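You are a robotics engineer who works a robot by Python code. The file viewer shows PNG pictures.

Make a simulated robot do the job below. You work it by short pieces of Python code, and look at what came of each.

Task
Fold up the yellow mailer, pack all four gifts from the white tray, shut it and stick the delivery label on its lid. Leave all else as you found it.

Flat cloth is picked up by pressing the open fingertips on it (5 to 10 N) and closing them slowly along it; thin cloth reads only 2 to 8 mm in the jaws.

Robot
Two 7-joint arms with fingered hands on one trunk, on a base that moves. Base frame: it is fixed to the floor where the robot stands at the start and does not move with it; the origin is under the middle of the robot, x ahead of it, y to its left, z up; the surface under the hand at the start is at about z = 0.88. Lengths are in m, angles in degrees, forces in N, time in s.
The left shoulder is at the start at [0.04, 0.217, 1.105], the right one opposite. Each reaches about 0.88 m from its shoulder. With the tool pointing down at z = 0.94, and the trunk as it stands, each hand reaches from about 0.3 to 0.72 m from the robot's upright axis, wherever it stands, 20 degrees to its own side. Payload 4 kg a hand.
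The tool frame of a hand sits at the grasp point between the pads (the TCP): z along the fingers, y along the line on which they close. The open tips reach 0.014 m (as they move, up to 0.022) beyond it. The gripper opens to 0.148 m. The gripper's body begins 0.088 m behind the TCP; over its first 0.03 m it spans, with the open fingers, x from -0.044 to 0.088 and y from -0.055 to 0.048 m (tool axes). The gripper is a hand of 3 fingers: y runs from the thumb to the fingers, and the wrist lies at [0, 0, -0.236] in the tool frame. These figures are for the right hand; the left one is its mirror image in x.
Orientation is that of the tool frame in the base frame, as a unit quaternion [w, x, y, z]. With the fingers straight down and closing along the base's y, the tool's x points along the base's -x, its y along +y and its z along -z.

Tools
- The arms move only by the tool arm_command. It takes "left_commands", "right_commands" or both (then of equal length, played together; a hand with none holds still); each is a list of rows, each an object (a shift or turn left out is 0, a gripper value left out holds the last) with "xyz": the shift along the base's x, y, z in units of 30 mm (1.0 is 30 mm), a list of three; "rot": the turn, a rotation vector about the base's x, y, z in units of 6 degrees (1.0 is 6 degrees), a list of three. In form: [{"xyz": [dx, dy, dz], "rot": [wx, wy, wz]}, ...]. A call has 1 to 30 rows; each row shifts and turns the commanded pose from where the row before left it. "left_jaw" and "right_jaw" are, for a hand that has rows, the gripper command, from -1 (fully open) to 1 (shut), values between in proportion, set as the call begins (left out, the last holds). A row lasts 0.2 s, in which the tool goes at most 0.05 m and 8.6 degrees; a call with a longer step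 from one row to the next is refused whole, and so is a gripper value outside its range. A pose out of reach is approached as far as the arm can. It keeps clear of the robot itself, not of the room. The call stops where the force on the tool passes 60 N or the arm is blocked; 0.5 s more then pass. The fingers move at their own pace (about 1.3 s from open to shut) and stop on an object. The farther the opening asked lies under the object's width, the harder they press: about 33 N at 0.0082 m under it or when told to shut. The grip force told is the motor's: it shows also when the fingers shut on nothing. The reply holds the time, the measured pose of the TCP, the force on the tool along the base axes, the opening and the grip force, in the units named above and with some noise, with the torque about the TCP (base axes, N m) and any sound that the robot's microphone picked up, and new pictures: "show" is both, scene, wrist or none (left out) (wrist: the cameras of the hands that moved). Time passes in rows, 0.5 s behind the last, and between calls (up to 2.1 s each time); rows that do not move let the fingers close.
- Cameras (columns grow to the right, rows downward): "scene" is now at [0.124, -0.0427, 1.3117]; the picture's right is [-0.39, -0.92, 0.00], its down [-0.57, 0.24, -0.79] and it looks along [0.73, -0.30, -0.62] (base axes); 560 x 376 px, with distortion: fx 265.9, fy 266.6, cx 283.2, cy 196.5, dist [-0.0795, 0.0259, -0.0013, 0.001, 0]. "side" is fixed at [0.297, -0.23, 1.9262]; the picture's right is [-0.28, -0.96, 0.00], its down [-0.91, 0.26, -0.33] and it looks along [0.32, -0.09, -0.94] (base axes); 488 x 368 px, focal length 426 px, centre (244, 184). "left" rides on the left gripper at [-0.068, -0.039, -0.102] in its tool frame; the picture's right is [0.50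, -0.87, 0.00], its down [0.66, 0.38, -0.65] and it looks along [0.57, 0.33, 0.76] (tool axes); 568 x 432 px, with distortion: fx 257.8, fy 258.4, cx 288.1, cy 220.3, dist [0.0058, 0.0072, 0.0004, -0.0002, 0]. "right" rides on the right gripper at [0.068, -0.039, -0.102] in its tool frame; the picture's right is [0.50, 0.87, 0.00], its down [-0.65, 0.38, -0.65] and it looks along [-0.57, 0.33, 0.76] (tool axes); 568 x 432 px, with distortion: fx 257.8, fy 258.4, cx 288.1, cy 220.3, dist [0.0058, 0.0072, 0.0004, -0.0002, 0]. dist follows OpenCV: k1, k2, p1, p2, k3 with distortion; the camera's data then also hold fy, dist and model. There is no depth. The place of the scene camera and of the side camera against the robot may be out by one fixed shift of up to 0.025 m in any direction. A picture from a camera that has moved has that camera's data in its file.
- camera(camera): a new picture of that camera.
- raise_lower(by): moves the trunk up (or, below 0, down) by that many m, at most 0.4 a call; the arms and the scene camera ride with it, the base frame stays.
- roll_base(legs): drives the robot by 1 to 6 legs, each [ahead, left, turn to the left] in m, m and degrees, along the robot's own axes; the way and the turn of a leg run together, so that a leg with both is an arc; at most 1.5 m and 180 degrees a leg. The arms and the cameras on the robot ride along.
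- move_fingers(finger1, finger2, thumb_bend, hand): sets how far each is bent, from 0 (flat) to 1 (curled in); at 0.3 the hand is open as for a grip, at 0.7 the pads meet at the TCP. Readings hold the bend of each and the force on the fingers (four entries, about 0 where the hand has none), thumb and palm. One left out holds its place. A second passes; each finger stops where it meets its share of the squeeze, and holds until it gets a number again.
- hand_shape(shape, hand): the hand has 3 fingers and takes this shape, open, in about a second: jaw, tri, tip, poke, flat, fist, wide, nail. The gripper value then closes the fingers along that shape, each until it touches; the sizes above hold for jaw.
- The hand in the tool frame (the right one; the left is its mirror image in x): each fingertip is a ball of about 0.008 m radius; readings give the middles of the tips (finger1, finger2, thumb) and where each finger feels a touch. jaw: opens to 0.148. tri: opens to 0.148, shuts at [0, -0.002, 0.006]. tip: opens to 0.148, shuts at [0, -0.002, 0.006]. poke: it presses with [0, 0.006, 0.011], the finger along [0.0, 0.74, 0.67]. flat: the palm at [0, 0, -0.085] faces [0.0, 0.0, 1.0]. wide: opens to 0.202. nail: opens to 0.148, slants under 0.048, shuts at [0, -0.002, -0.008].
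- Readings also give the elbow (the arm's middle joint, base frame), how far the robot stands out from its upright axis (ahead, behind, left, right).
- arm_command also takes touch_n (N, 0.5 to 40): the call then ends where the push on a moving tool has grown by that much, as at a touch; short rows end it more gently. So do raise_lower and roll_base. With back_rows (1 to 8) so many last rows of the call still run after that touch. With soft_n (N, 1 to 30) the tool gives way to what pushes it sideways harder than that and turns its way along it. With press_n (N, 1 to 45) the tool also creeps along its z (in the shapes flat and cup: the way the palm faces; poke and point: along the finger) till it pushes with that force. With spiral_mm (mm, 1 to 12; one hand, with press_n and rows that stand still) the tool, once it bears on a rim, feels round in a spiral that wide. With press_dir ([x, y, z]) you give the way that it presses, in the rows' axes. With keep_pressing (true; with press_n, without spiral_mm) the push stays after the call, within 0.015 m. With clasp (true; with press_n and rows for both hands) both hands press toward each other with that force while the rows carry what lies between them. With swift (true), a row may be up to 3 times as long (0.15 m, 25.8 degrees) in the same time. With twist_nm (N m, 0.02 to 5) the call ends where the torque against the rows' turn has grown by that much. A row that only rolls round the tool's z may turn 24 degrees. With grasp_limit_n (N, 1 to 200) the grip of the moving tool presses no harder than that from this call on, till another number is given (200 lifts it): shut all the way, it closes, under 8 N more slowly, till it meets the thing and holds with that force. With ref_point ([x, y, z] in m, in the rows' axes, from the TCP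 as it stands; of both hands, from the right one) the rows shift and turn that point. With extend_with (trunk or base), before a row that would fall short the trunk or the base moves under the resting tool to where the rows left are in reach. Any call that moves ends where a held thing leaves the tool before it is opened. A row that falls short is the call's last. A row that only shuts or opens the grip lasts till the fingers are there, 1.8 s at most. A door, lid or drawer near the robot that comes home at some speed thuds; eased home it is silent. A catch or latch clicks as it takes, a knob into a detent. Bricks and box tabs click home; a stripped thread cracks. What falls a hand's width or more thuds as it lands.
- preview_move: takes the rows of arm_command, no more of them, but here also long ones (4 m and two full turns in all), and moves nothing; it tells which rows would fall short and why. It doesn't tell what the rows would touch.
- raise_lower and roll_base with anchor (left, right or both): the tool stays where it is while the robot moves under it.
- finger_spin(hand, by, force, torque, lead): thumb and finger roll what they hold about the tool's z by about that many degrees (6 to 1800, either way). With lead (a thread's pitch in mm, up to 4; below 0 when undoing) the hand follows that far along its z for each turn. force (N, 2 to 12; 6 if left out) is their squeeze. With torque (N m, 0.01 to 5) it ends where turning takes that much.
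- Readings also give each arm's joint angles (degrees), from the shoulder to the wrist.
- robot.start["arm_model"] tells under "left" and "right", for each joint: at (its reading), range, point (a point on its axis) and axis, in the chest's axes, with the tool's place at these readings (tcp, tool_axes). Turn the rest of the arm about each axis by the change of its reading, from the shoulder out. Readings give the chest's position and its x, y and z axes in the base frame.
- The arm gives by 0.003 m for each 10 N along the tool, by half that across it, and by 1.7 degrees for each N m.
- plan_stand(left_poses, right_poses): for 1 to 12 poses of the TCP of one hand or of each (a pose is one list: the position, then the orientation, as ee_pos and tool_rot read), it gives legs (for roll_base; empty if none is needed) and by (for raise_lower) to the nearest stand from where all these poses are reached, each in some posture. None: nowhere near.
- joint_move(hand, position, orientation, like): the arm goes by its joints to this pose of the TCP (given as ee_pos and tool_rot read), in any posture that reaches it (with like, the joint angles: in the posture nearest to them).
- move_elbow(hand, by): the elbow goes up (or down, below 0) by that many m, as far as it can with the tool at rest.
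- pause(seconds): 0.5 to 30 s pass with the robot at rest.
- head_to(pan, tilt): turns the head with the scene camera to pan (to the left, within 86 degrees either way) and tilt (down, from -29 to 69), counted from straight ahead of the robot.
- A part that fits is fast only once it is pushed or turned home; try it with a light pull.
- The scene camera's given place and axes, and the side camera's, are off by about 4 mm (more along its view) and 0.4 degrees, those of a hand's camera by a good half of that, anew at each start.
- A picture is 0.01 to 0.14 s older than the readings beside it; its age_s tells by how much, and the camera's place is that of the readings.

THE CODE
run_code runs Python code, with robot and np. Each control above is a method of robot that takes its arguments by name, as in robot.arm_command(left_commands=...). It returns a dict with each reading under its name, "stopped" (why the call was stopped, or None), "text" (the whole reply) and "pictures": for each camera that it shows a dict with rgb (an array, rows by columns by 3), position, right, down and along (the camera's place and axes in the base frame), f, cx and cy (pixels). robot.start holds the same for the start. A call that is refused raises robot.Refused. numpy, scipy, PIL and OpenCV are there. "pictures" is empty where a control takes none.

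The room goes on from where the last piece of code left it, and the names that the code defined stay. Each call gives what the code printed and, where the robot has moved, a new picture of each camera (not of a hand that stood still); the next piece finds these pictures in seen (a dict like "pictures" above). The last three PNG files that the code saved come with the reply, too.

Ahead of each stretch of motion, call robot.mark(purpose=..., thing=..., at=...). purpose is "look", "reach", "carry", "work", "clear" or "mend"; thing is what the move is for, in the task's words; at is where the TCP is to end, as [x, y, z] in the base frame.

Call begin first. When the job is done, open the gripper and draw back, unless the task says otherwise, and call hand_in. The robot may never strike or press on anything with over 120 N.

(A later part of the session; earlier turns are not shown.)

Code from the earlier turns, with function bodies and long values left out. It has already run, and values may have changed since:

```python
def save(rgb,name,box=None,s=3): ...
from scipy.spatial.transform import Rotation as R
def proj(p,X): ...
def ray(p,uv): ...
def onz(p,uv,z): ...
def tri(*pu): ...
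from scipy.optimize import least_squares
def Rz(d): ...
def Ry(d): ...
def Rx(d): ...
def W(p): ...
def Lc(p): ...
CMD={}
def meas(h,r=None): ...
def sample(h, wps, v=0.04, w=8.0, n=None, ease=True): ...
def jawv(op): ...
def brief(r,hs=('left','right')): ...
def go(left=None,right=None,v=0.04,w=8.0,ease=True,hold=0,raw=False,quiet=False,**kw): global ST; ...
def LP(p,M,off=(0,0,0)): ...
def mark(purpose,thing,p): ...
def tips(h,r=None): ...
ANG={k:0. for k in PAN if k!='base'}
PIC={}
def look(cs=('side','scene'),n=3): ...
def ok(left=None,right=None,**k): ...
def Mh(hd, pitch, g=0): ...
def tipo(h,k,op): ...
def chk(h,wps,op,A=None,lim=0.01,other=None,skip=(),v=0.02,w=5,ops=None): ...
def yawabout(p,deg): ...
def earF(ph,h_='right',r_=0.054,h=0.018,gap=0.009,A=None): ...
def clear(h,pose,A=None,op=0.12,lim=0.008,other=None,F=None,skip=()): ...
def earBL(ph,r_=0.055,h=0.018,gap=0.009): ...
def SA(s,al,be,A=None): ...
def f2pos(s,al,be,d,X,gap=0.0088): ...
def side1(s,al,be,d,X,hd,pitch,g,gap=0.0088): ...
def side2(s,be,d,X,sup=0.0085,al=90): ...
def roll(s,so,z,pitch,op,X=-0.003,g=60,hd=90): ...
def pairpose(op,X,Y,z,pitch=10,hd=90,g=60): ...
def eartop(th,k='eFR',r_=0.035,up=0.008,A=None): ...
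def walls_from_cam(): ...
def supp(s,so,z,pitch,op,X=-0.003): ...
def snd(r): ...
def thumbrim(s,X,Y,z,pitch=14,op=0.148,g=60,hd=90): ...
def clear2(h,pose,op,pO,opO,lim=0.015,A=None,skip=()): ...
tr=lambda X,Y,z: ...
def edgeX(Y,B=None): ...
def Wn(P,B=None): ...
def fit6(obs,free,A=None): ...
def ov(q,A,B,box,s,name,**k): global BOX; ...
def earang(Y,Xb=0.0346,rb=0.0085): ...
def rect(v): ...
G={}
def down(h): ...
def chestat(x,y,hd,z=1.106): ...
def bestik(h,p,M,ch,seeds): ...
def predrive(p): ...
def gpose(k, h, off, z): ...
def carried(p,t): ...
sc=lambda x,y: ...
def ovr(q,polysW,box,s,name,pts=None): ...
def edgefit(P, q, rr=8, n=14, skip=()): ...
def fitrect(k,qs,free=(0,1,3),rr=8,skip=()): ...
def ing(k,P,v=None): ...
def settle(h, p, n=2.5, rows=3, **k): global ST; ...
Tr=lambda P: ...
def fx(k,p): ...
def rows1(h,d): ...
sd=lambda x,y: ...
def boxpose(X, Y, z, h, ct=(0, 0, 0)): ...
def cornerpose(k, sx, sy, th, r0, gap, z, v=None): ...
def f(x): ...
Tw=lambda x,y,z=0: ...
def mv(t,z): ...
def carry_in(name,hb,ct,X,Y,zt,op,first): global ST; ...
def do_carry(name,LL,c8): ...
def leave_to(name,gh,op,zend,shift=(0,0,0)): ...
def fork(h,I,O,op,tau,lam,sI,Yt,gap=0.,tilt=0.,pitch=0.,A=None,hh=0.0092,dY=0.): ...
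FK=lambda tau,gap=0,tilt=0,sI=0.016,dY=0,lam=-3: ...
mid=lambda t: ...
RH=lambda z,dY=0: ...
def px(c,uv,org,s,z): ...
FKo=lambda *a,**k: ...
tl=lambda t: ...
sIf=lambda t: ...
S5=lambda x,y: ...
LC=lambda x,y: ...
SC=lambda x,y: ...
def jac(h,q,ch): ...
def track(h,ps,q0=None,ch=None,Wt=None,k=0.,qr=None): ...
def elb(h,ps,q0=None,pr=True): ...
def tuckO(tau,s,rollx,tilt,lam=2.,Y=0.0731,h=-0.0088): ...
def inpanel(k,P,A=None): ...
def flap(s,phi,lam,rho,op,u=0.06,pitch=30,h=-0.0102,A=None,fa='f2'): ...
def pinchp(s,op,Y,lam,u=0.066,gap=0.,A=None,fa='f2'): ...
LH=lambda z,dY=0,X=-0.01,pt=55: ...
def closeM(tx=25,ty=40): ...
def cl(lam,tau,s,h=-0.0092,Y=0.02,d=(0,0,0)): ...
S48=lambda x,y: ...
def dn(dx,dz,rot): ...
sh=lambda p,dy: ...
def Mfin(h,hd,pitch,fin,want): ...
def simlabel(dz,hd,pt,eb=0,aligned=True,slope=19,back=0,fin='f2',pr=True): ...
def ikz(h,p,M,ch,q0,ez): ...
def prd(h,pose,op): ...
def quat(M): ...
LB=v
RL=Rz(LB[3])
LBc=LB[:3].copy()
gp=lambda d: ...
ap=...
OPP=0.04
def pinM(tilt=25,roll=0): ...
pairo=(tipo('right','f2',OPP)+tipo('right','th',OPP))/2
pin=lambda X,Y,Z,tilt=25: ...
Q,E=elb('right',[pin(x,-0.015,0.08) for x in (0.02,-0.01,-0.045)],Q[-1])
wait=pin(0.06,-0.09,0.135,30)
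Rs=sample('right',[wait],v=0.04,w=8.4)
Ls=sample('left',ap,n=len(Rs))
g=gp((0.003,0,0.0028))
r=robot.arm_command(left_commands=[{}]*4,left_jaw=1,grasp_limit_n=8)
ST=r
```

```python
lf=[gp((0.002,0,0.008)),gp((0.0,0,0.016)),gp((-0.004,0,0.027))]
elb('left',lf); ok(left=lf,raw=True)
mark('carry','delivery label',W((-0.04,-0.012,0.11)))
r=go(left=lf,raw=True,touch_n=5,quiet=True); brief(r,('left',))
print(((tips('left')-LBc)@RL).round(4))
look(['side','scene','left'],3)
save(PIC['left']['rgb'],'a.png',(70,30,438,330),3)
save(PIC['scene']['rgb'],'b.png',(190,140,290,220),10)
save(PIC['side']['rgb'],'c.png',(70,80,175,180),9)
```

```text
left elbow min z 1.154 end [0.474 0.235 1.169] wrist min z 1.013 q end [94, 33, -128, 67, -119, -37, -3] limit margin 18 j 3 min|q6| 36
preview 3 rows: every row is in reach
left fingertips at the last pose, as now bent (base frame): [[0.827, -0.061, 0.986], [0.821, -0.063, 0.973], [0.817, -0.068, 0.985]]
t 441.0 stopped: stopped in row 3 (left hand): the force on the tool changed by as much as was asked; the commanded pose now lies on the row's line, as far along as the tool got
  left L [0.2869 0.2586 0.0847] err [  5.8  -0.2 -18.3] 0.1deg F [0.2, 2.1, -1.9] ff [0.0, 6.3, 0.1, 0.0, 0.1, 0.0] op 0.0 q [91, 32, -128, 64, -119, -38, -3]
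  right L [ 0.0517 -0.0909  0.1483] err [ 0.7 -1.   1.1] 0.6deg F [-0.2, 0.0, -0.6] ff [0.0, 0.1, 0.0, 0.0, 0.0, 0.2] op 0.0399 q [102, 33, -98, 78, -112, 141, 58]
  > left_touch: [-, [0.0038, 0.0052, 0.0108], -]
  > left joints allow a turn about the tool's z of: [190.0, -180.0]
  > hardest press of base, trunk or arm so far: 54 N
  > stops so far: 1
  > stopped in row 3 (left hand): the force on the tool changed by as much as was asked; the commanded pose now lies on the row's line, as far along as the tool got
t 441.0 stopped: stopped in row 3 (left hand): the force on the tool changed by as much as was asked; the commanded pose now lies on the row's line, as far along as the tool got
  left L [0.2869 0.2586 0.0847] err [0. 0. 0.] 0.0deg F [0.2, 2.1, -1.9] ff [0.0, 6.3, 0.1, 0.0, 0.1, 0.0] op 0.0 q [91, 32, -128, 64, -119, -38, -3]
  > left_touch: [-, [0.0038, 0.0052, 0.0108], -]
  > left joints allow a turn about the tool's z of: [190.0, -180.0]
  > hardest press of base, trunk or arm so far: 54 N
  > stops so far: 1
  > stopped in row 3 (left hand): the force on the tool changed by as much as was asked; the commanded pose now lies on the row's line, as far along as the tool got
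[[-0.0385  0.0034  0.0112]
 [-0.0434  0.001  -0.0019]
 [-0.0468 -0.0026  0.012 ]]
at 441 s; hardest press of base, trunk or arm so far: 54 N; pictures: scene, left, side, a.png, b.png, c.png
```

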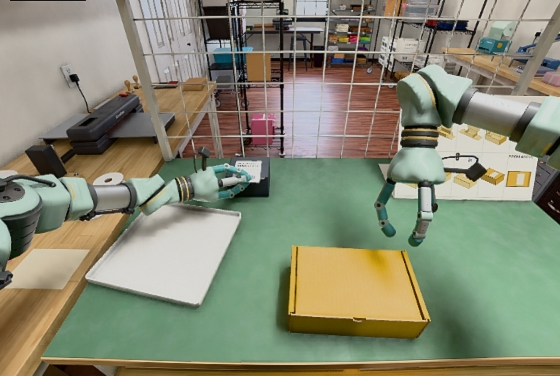

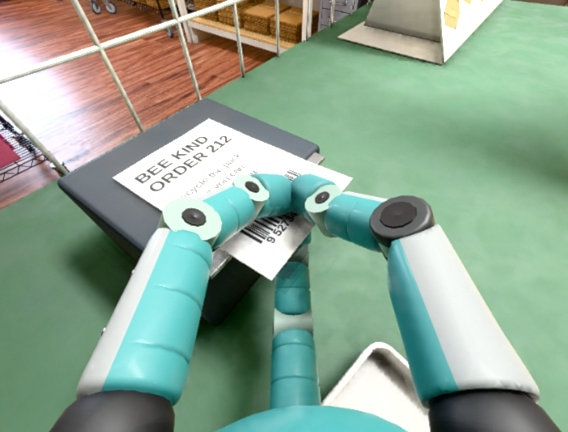

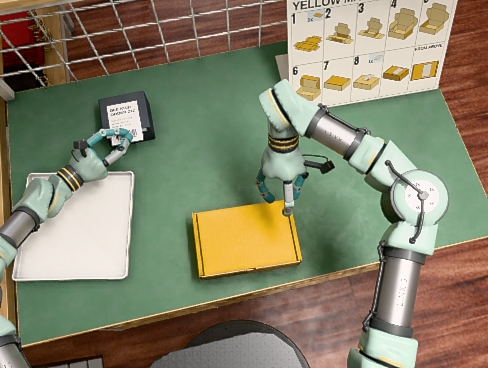

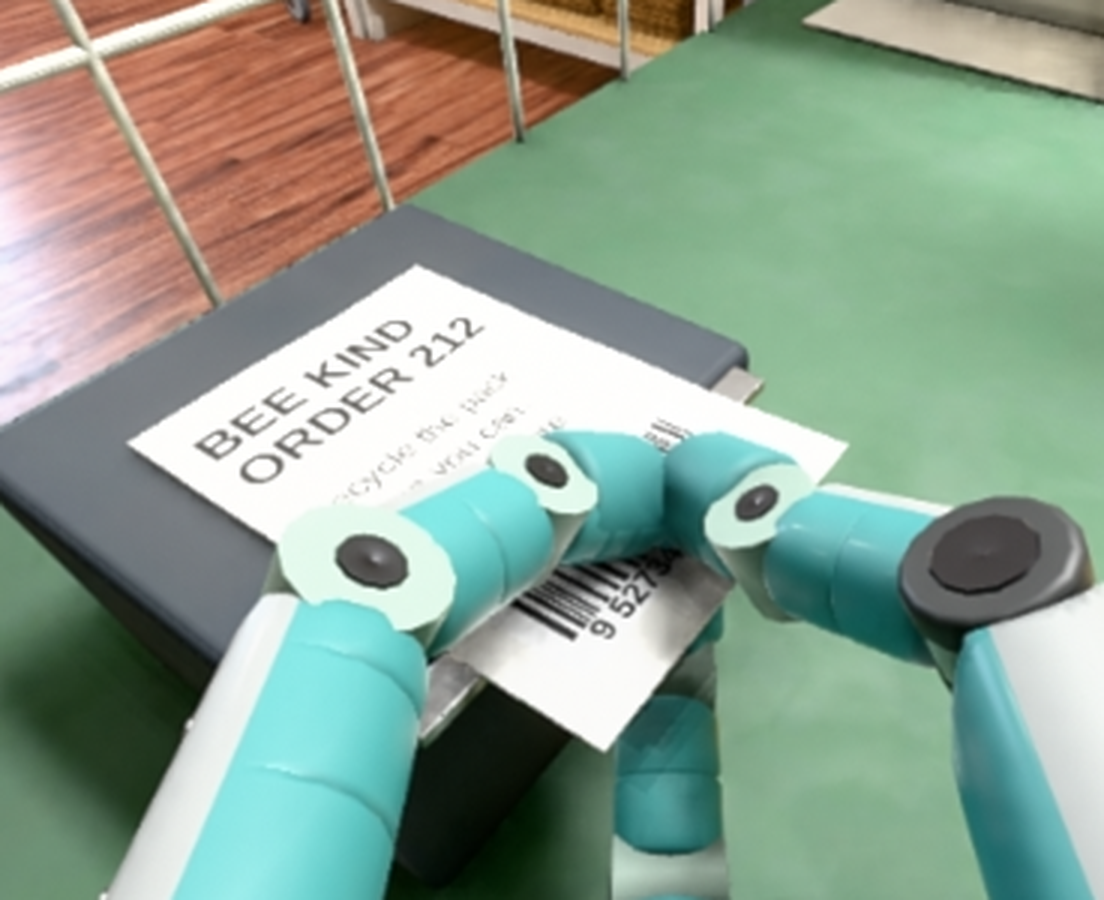

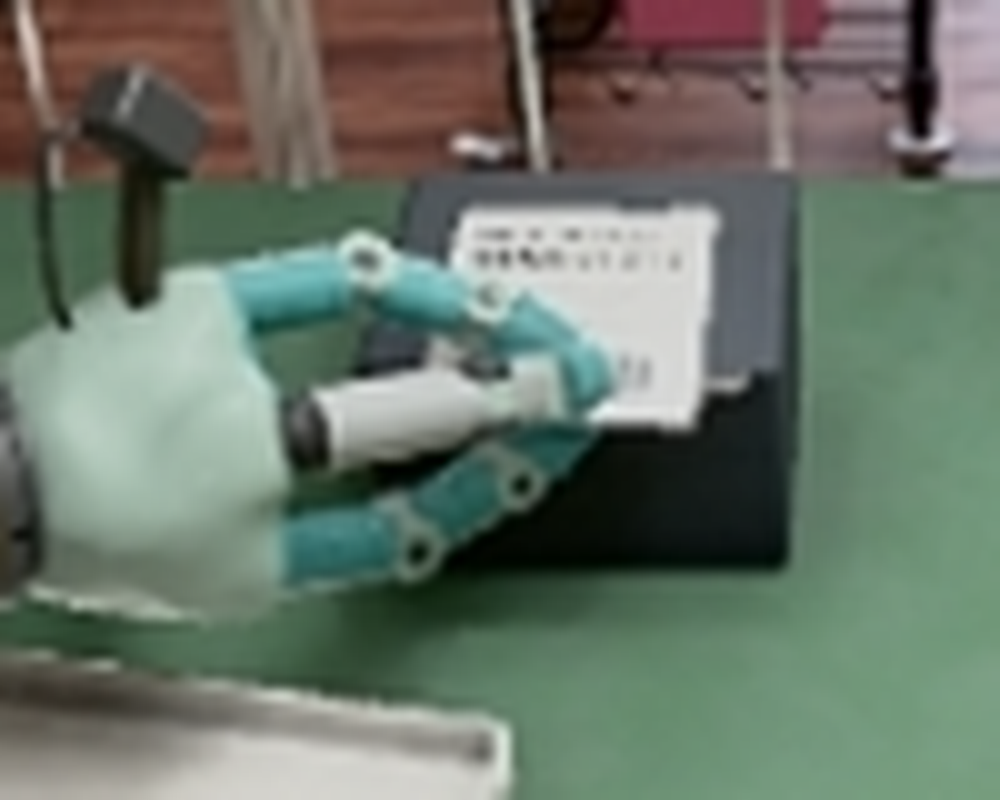

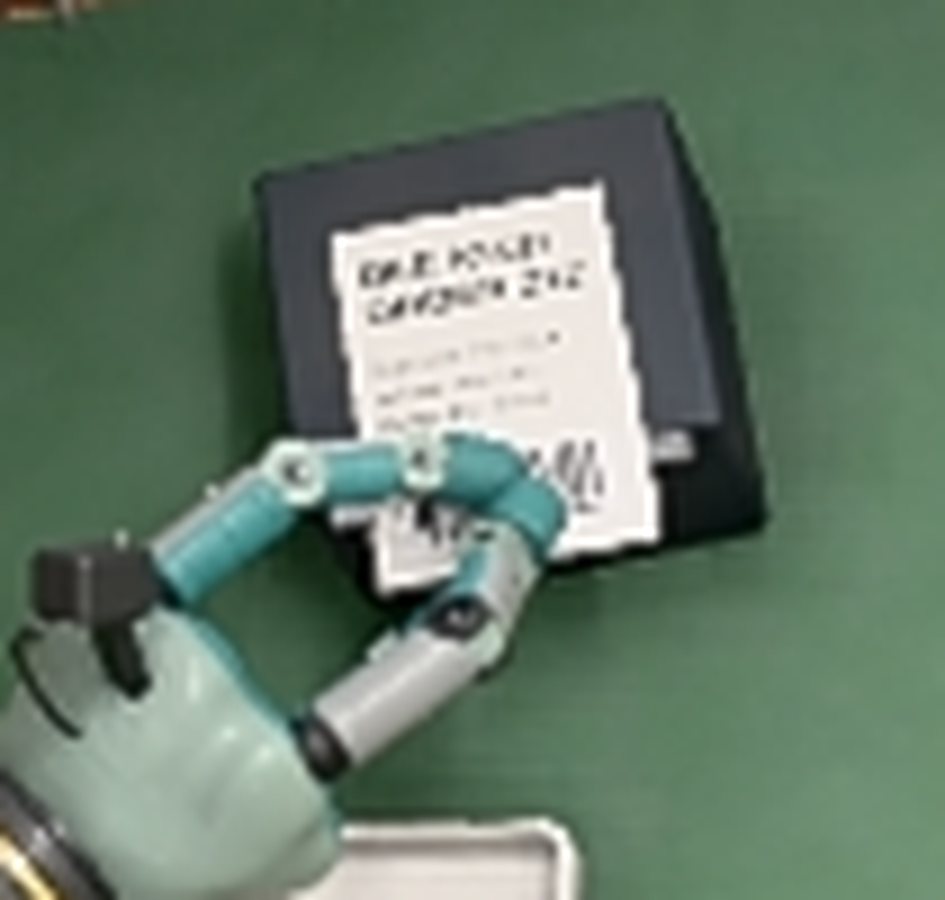

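```python
def labelpts(x): return (np.array([[1,1,0],[1,-1,0],[-1,-1,0],[-1,1,0]])*[0.0581,0.03895,0])@(Rz(x[3])@Ry(x[4])@Rx(x[5])).T+x[:3]
def fitlab(obs,x0):
    f=lambda x:np.concatenate([(proj(PIC[c],labelpts(x)[i:i+1])[0]-uv) for c,i,uv in obs])
    s=least_squares(f,x0,x_scale=[.001]*3+[1]*3); print(s.x.round(4),'res',s.fun.round(1).tolist()); return s.x
A3=lambda x,y:(x/3+70-0.5,y/3+30-0.5); C9=lambda x,y:(x/9+70-0.5,y/9+80-0.5)
obs=[('left',0,A3(127,443)),('left',1,A3(417,264)),('left',2,A3(850,444)),('left',3,A3(605,751)),('side',0,C9(331,235)),('side',1,C9(603,183)),('side',2,C9(662,541)),('side',3,C9(383,598))]
x=fitlab(obs,np.r_[LBc,LB[3],0,0]); print(((labelpts(x)-LBc)@RL).round(4))
for uv in ((749,352),(412,203),(765,383),(423,742)): print(((onz(PIC['left'],np.array(A3(*uv)),0.953)-LBc)@RL).round(4))
save(robot.start['pictures']['side']['rgb'],'c.png',(70,80,175,180),9); print(ST['text'])
```

```text
[ 0.8706 -0.0675  0.9558 -2.3868  1.4569  1.1148] res [0.1, -0.4, 0.4, 0.4, -0.4, -0.4, 0.2, 0.5, -0.5, -0.0, -0.3, -0.4, 0.3, -0.6, -0.2, -0.3]
[[ 0.0575  0.0395  0.0003]
 [ 0.0584 -0.0383 -0.0012]
 [-0.0577 -0.0398  0.0018]
 [-0.0587  0.0381  0.0033]]
[[-0.0255 -0.0568 -0.0018]]
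[[ 0.0825 -0.0593 -0.0018]]
[[-0.0337 -0.0498 -0.0018]]
[[-0.0338  0.0508 -0.0018]]
clock: 441.0
left_ee_pos: [0.8249, -0.06, 0.9647]
left_tool_rot: [0.453, 0.186, 0.754, -0.437]
left_ft_force: [0.2, 2.1, -1.9]
left_wrist_torque: [0.04, 0.01, -0.05]
left_opening: 0.0
left_grasp_force: 7.5
left_shape: jaw
left_bend: [0.71, 0.68, 0.71]
left_finger forces: [0.0, 6.3, 0.1, 0.0, 0.1, 0.0]
left_fingertips: [[-0.0048, 0.0035, 0.0053], [0.0091, 0.0053, 0.0071], [-0.0004, -0.0058, 0.0052]]
left_touch: [-, [0.0038, 0.0052, 0.0108], -]
left_joint angles: [91.3, 31.9, -127.8, 64.3, -118.8, -38.3, -3.4]
left_elbow: [0.4744, 0.2291, 1.1586]
right_ee_pos: [0.5453, -0.375, 1.0283]
right_tool_rot: [-0.241, -0.188, 0.948, 0.087]
right_ft_force: [-0.2, 0.0, -0.6]
right_wrist_torque: [0.0, 0.0, 0.04]
right_opening: 0.0399
right_grasp_force: 0.0
right_shape: jaw
right_bend: [0.59, 0.59, 0.59]
right_finger forces: [0.0, 0.1, 0.0, 0.0, 0.0, 0.2]
right_fingertips: [[0.0241, 0.0143, 0.0061], [-0.0241, 0.0135, 0.006], [-0.001, -0.0277, 0.0057]]
right_joint angles: [101.5, 33.2, -97.6, 77.6, -111.8, 140.9, 57.8]
right_elbow: [0.4215, -0.5509, 1.2309]
left joints allow a turn about the tool's z of: [190.0, -180.0]
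trunk travel left (down, up): [-0.339, 0.167]
robot x, y, heading: [0.0896, -0.1395, -3.3]
stands out: [0.756, 0.276, 0.468, 0.464]
chest position: [0.0961, -0.1381, 1.1669]
chest axes: [[0.9984, -0.0569, -0.0056], [0.0569, 0.9984, -0.0004], [0.0056, 0.0001, 1.0]]
head pan, tilt: [-0.1, 38.1]
hardest press of base, trunk or arm so far: 54 N
stops so far: 1
stopped in row 3 (left hand): the force on the tool changed by as much as was asked; the commanded pose now lies on the row's line, as far along as the tool got
at 441 s; hardest press of base, trunk or arm so far: 54 N; pictures: c.png
```

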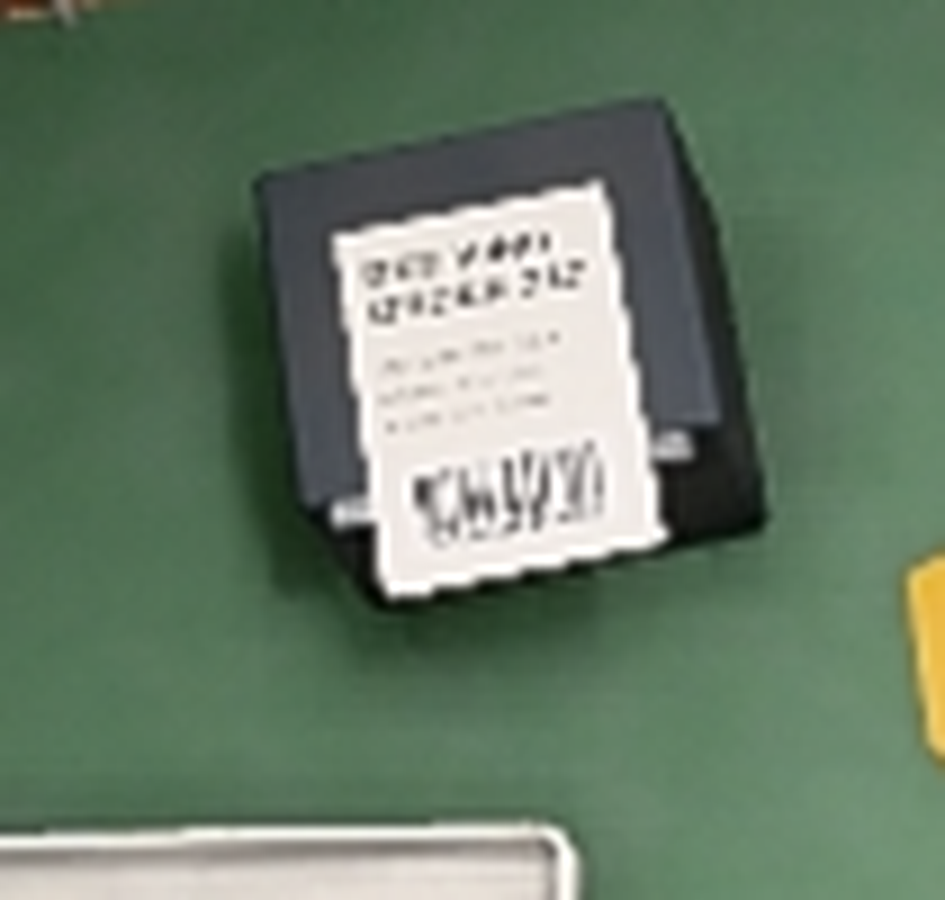

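```python
lf=[gp((0.001,0,0.012)),gp((0.0,0,0.016)),gp((-0.002,0,0.021)),gp((-0.004,0,0.027))]
ok(left=lf,raw=True)
mark('carry','delivery label',W((-0.04,-0.012,0.11)))
r=go(left=lf,raw=True,touch_n=12,grasp_limit_n=20,left_jaw=1,quiet=True); brief(r,('left',))
print(((tips('left')-LBc)@RL).round(4))
look(['side','scene','left'],3)
save(PIC['left']['rgb'],'a.png',(70,30,438,330),3)
save(PIC['scene']['rgb'],'b.png',(190,140,290,220),10)
save(PIC['side']['rgb'],'c.png',(70,80,175,180),9)
```

```text
preview 4 rows: every row is in reach
left fingertips at the last pose, as now bent (base frame): [[0.828, -0.061, 0.984], [0.822, -0.064, 0.972], [0.818, -0.067, 0.985]]
t 442.6 stopped: stopped in row 4 (left hand): the force on the tool changed by as much as was asked; the commanded pose now lies on the row's line, as far along as the tool got
  left L [0.2874 0.259  0.0919] err [  6.4   0.2 -11.1] 0.5deg F [-0.5, -0.3, 0.4] ff [0.0, 17.0, 0.0, 0.1, 0.0, 0.0] op 0.0 q [93, 32, -128, 66, -119, -37, -3]
  right L [ 0.052  -0.0903  0.1481] err [ 1.  -0.5  0.9] 0.6deg F [0.0, 0.2, -0.4] ff [0.1, 0.1, 0.1, 0.1, 0.1, 0.0] op 0.0399 q [101, 33, -98, 77, -112, 141, 58]
  > left_touch: [-, [0.0029, 0.0029, 0.0058], -]
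  > left joints allow a turn about the tool's z of: [190.0, -180.0]
  > hardest press of base, trunk or arm so far: 54 N
  > stops so far: 1
  > stopped in row 4 (left hand): the force on the tool changed by as much as was asked; the commanded pose now lies on the row's line, as far along as the tool got
t 442.6 stopped: stopped in row 4 (left hand): the force on the tool changed by as much as was asked; the commanded pose now lies on the row's line, as far along as the tool got
  left L [0.2874 0.259  0.0919] err [0. 0. 0.] 0.0deg F [-0.5, -0.3, 0.4] ff [0.0, 17.0, 0.0, 0.1, 0.0, 0.0] op 0.0 q [93, 32, -128, 66, -119, -37, -3]
  > left_touch: [-, [0.0029, 0.0029, 0.0058], -]
  > left joints allow a turn about the tool's z of: [190.0, -180.0]
  > hardest press of base, trunk or arm so far: 54 N
  > stops so far: 1
  > stopped in row 4 (left hand): the force on the tool changed by as much as was asked; the commanded pose now lies on the row's line, as far along as the tool got
[[-0.038   0.0058  0.0172]
 [-0.0435  0.0019  0.0062]
 [-0.0456 -0.0006  0.018 ]]
at 443 s; hardest press of base, trunk or arm so far: 54 N; pictures: scene, left, side, a.png, b.png, c.png
```

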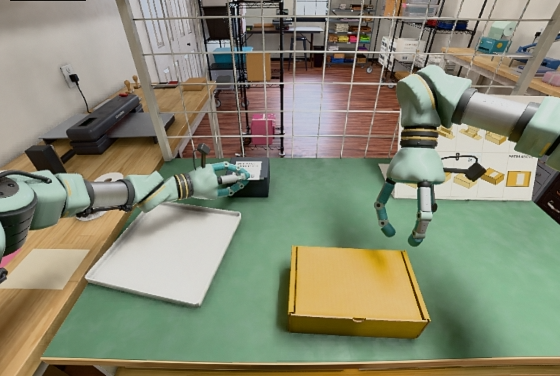

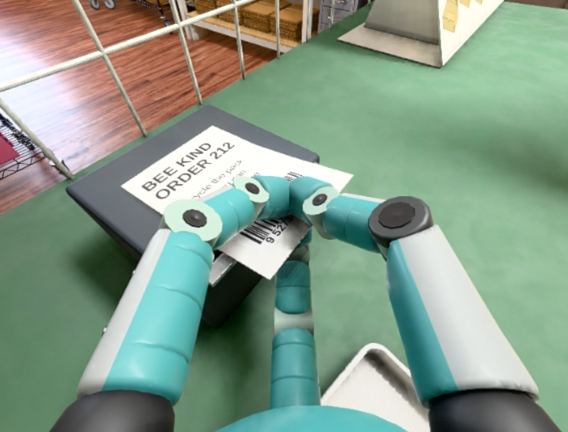

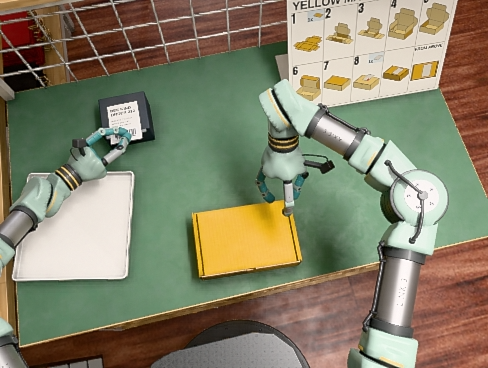

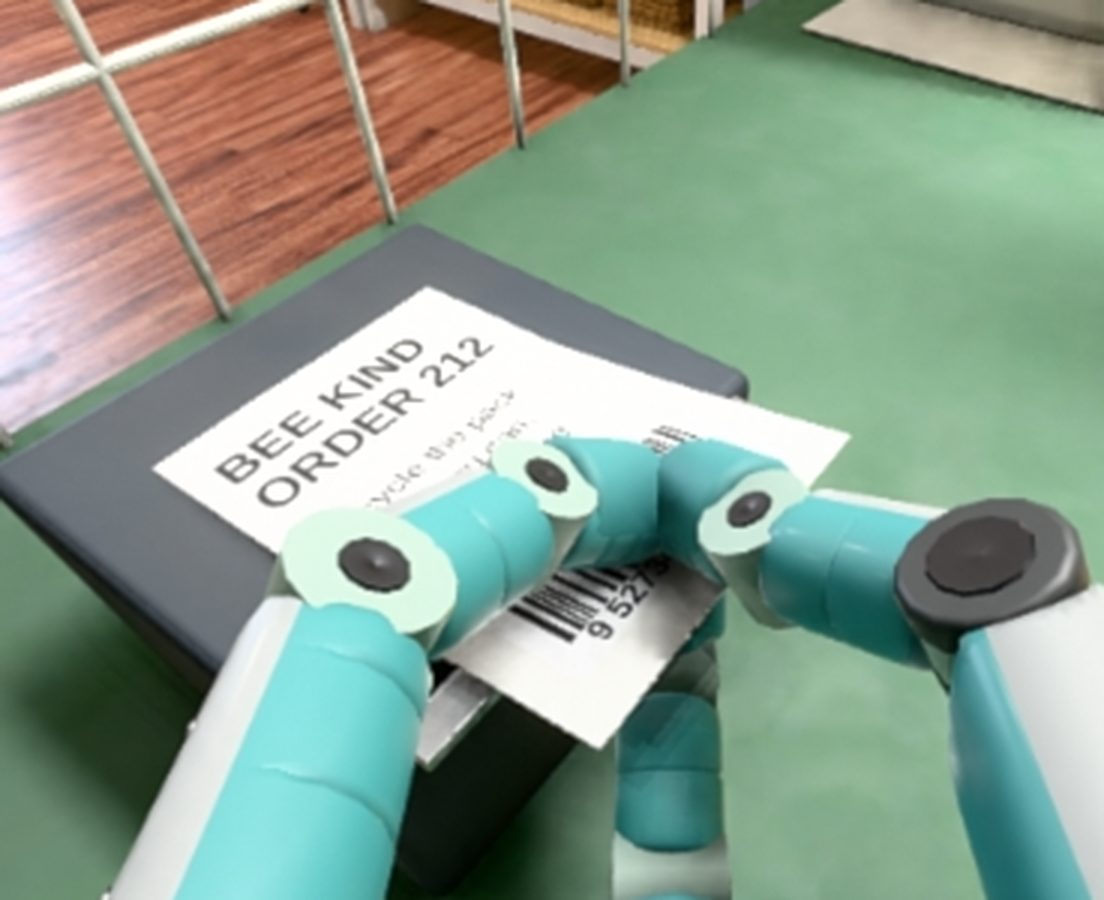

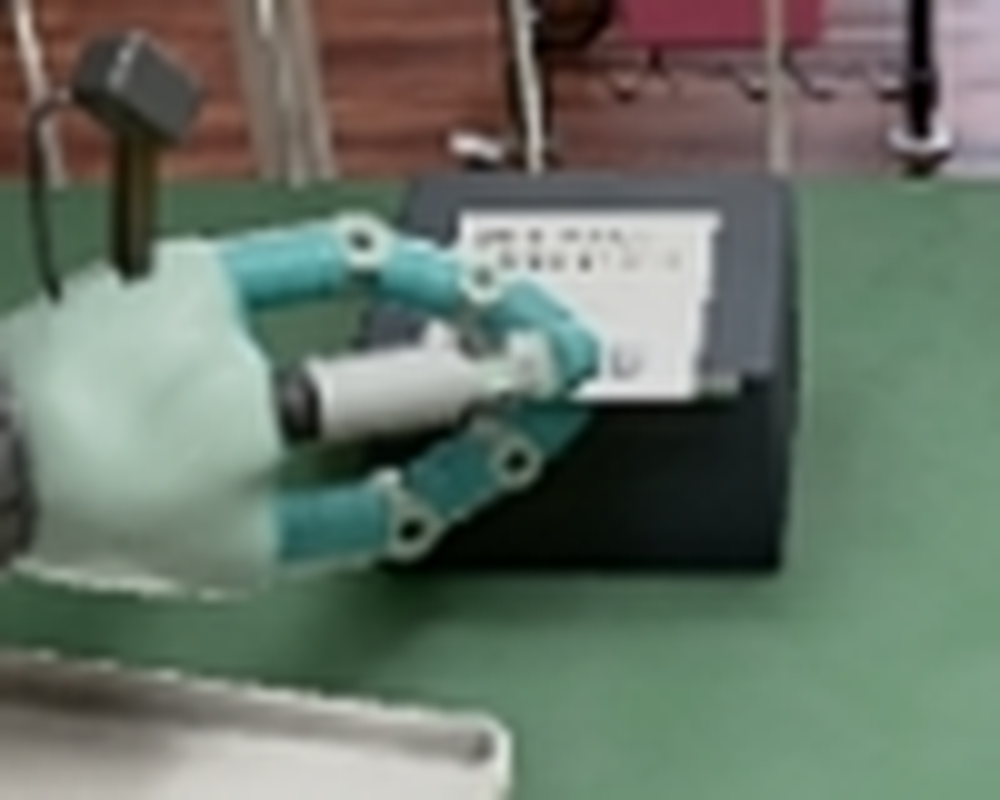

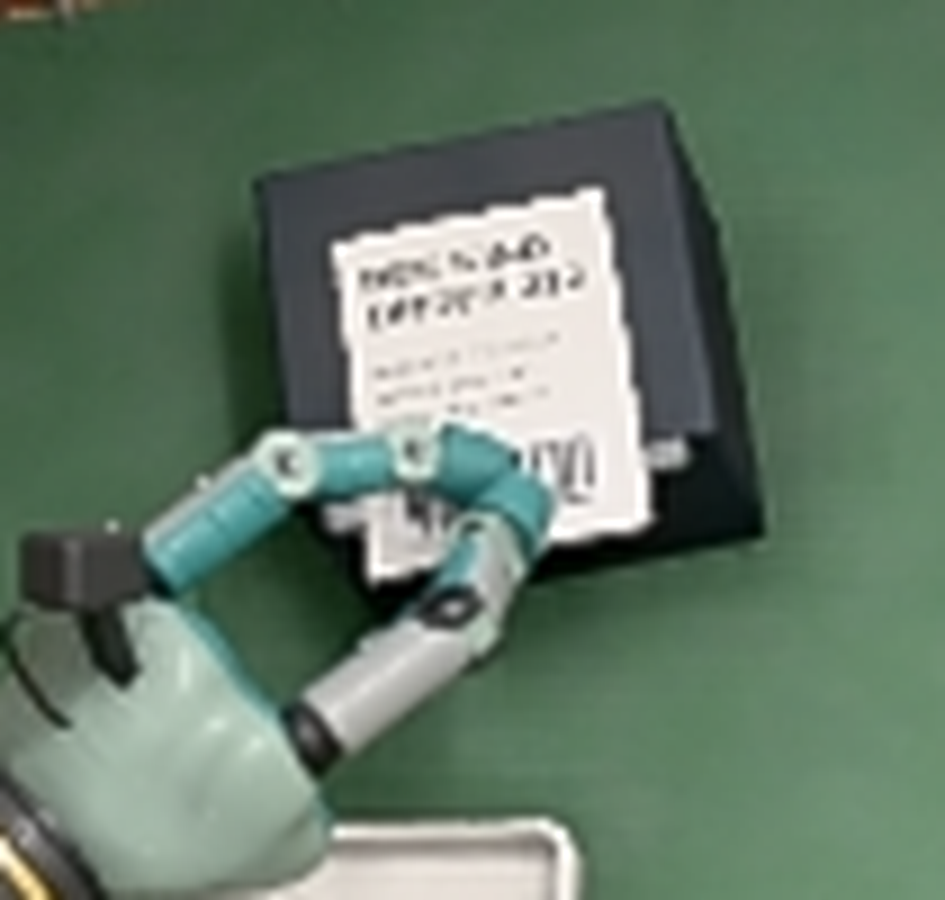

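```python
look(['left','side'],6)
for uv in ((152,467),(427,286),(545,343)): print(((onz(PIC['left'],np.array(A3(*uv)),0.955)-LBc)@RL).round(4))
for a_,b_ in (((852,436),(652,525)),((599,749),(372,585))):
    o1,d1=ray(PIC['left'],np.array(A3(*a_))) if False else (None,None)
for a_,b_ in (((852,436),(652,525)),((599,749),(372,585))):
    try: print(tri([PIC['left'],PIC['side']],[np.array(A3(*a_)),np.array(C9(*b_))]))
    except Exception as e: print(e)
save(PIC['left']['rgb'],'a.png',(190,100,370,210),6)
```

```text
[[0.0553 0.0408 0.0002]]
[[ 0.0559 -0.0362  0.0002]]
[[ 0.0172 -0.0361  0.0002]]
float() argument must be a string or a real number, not 'dict'
float() argument must be a string or a real number, not 'dict'
at 443 s; hardest press of base, trunk or arm so far: 54 N; pictures: a.png
```

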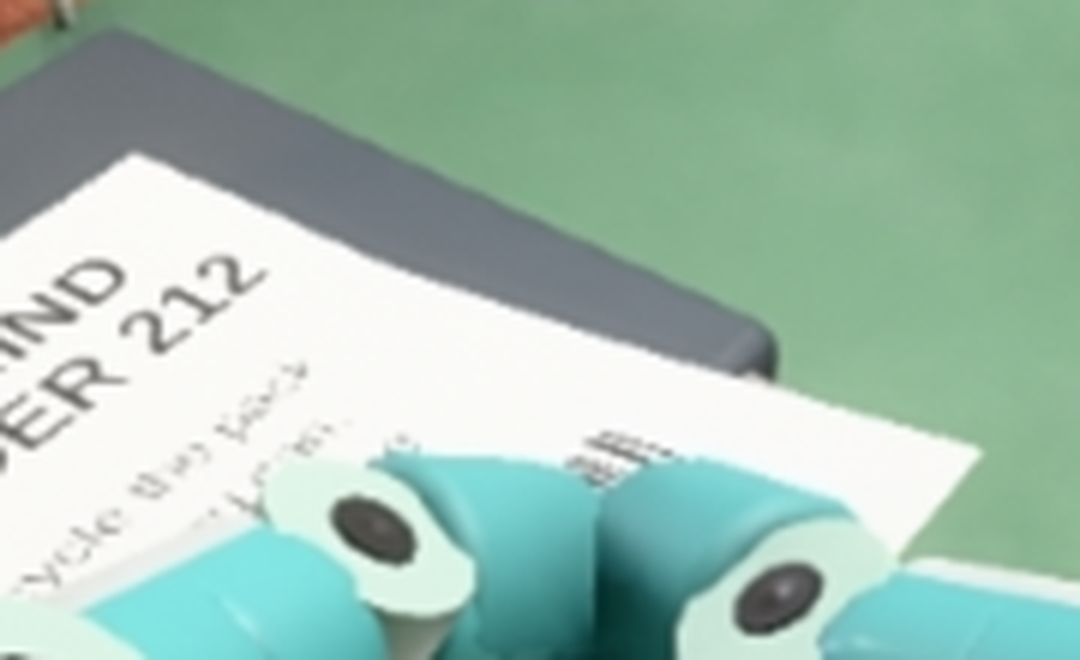

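```python
pc,Mc=CMD['left']; up_=lambda dx,dz:(pc+RL@[dx,0,dz],Mc)
lf=[up_(0.0025,0.006),up_(0.006,0.013),up_(0.0115,0.020),up_(0.015,0.027),up_(0.018,0.036),up_(0.02,0.046),up_(0.02,0.056)]
elb('left',lf); ok(left=lf,raw=True)
mark('carry','delivery label',W((-0.04,-0.012,0.11)))
r=go(left=lf,raw=True,touch_n=4,quiet=True); brief(r,('left',))
print(((tips('left')-LBc)@RL).round(4))
look(['side','scene','left','right'],3)
save(PIC['left']['rgb'],'a.png',(70,30,438,330),3)
save(PIC['scene']['rgb'],'b.png',(190,120,290,220),9)
save(PIC['side']['rgb'],'c.png',(60,60,175,175),8)
```

```text
left elbow min z 1.166 end [0.483 0.214 1.197] wrist min z 1.029 q end [98, 29, -133, 60, -121, -41, 9] limit margin 14 j 3 min|q6| 38
preview 7 rows: every row is in reach
left fingertips at the last pose, as now bent (base frame): [[0.851, -0.061, 1.028], [0.847, -0.065, 1.017], [0.843, -0.067, 1.029]]
t 445.4 stopped: None
  left L [0.3059 0.2601 0.1472] err [-1.5 -0.3 -0.7] 0.5deg F [-0.8, 0.6, 0.4] ff [0.0, 13.4, 0.0, 0.1, 0.0, 0.0] op 0.0 q [98, 31, -129, 63, -125, -38, 8]
  > left_touch: [-, [0.0035, 0.0032, 0.0056], -]
  > left joints allow a turn about the tool's z of: [200.0, -170.0]
  > hardest press of base, trunk or arm so far: 54 N
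  > stops so far: 1
[[-0.0192  0.005   0.0729]
 [-0.0248  0.0015  0.0615]
 [-0.0282 -0.0008  0.0739]]
at 445 s; hardest press of base, trunk or arm so far: 54 N; pictures: scene, left, side, a.png, b.png, c.png
```

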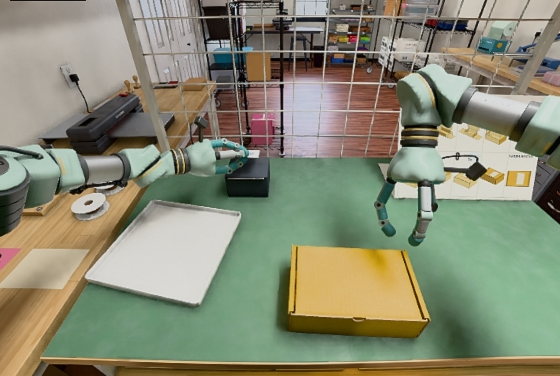

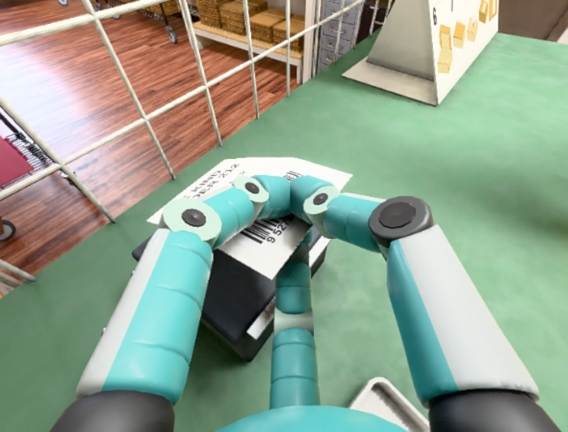

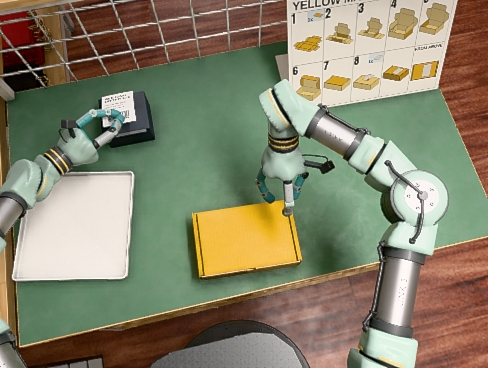

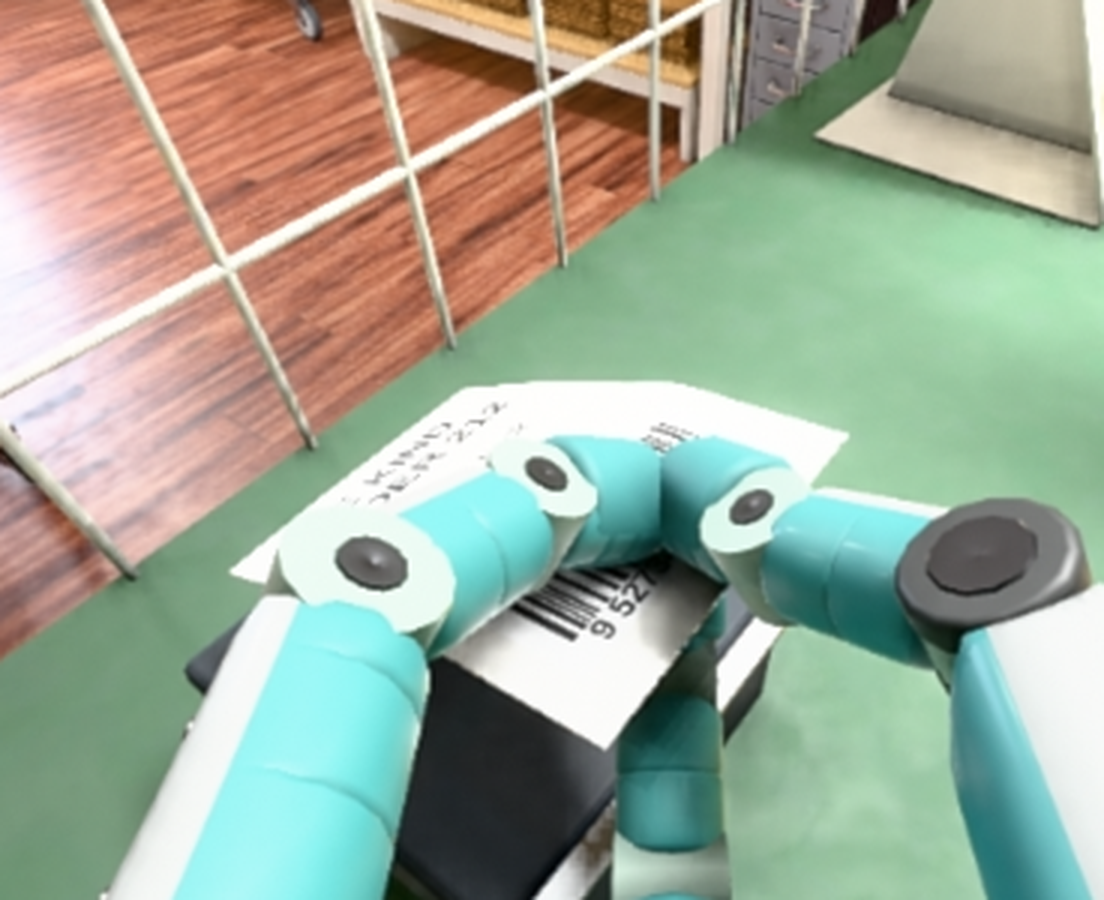

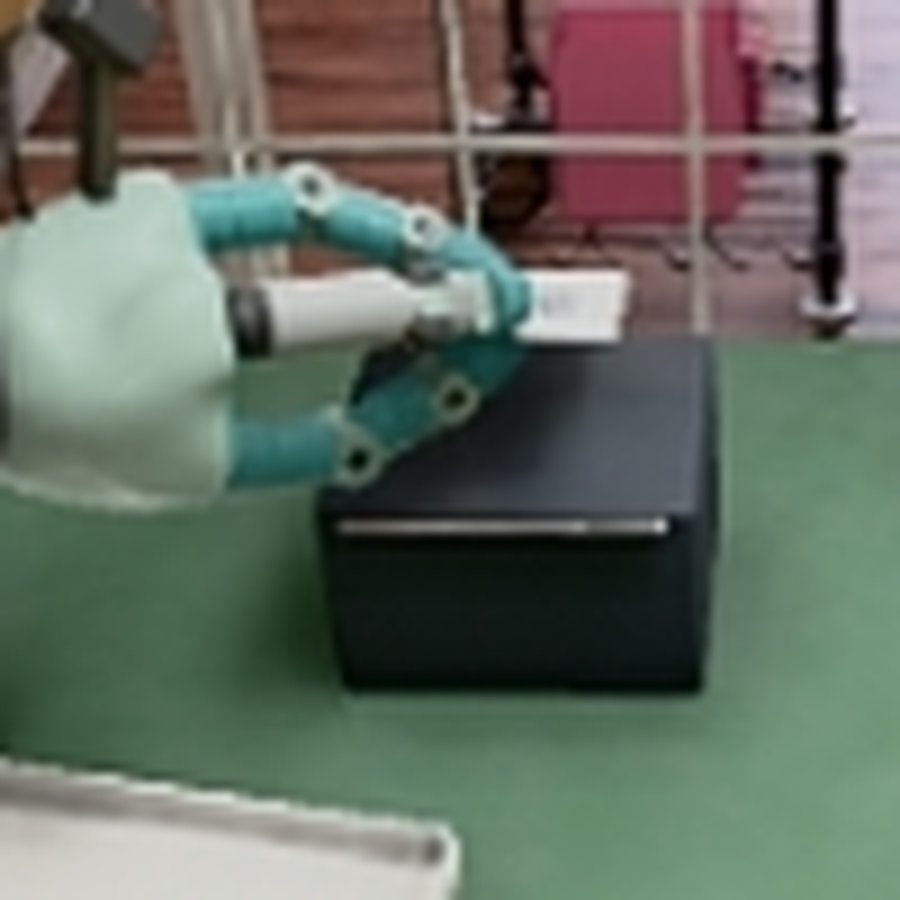

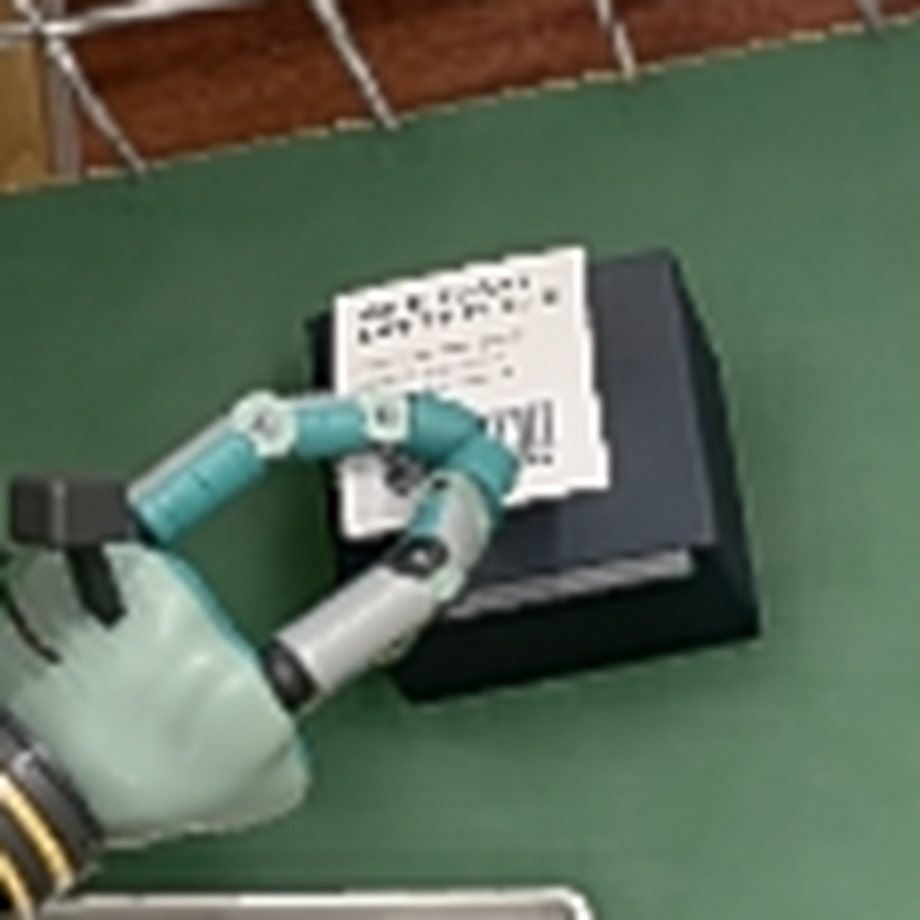

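```python
SEG=0.1162/3; HW=0.03895
def lab3(x):
    # x: near-edge middle (3), yaw, pitch, roll, two bends -> 4 rows of (left,right) points
    Rr=Rz(x[3])@Ry(x[4])@Rx(x[5]); p=np.array(x[:3]); o=[]
    for b in (0,x[6],x[7],None):
        o.append([p+Rr@[0,HW,0],p-Rr@[0,HW,0]])
        if b is None: break
        Rr=Rr@Ry(b); p=p+Rr@[SEG,0,0]
    return np.array(o)
def fit3(obs,x0):
    f=lambda x:np.concatenate([(proj(PIC[c],lab3(x)[i,j][None])[0]-uv) for c,i,j,uv in obs])
    s=least_squares(f,x0,x_scale=[.001]*3+[1]*5); print(s.x.round(4),'res',s.fun.round(1).tolist()); return s.x
C8=lambda x,y:(x/8+60-0.5,y/8+60-0.5)
obs=[('left',0,0,A3(604,747)),('left',0,1,A3(850,436)),('left',1,1,A3(672,381)),('left',2,1,A3(530,380)),('left',3,1,A3(465,387)),('left',3,0,A3(229,572)),('side',3,0,C8(333,297)),('side',3,1,C8(584,246)),('side',0,1,C8(608,485)),('side',0,0,C8(345,537))]
XL=fit3(obs,np.r_[LBc+RL@[-0.04,0,0.068],-2,3,1,15,5]); print(((lab3(XL)-LBc)@RL).round(4))
pH,MH=meas('left'); R1w=Rz(XL[3])@Ry(XL[4])@Rx(XL[5]); REL=(MH.T@(XL[:3]-pH),MH.T@R1w); print(REL, ((tips('left')-XL[:3])@R1w).round(4))
P=lab3(XL); ovr(PIC['left'],[np.array([P[i,0],P[i,1],P[i+1,1],P[i+1,0]]) for i in range(3)],(70,30,438,330),3,'a.png')
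```

```text
[ 0.8324 -0.066   1.022  -1.3419  6.9649  0.7913 12.7934 11.9539] res [-0.0, 0.4, -2.7, -0.5, 0.5, 0.6, 5.5, -2.5, -1.2, 1.1, -0.9, 1.1, -0.5, -0.4, -0.8, -0.8, 0.2, -0.7, -0.1, 0.3]
[[[-0.0395  0.0383  0.0677]
  [-0.0373 -0.0396  0.0667]]

 [[-0.0011  0.0394  0.063 ]
  [ 0.0012 -0.0384  0.062 ]]

 [[ 0.0353  0.0407  0.0499]
  [ 0.0376 -0.0372  0.0489]]

 [[ 0.0682  0.0419  0.0296]
  [ 0.0705 -0.0359  0.0285]]]
(array([ 0.011 , -0.0081, -0.0009]), array([[-0.4086, -0.1371, -0.9024],
       [ 0.7182,  0.5619, -0.4106],
       [ 0.5633, -0.8158, -0.1311]])) [[ 0.0186  0.0052  0.0079]
 [ 0.0142  0.0017 -0.004 ]
 [ 0.0094 -0.0003  0.0079]]
at 445 s; hardest press of base, trunk or arm so far: 54 N; pictures: a.png
```

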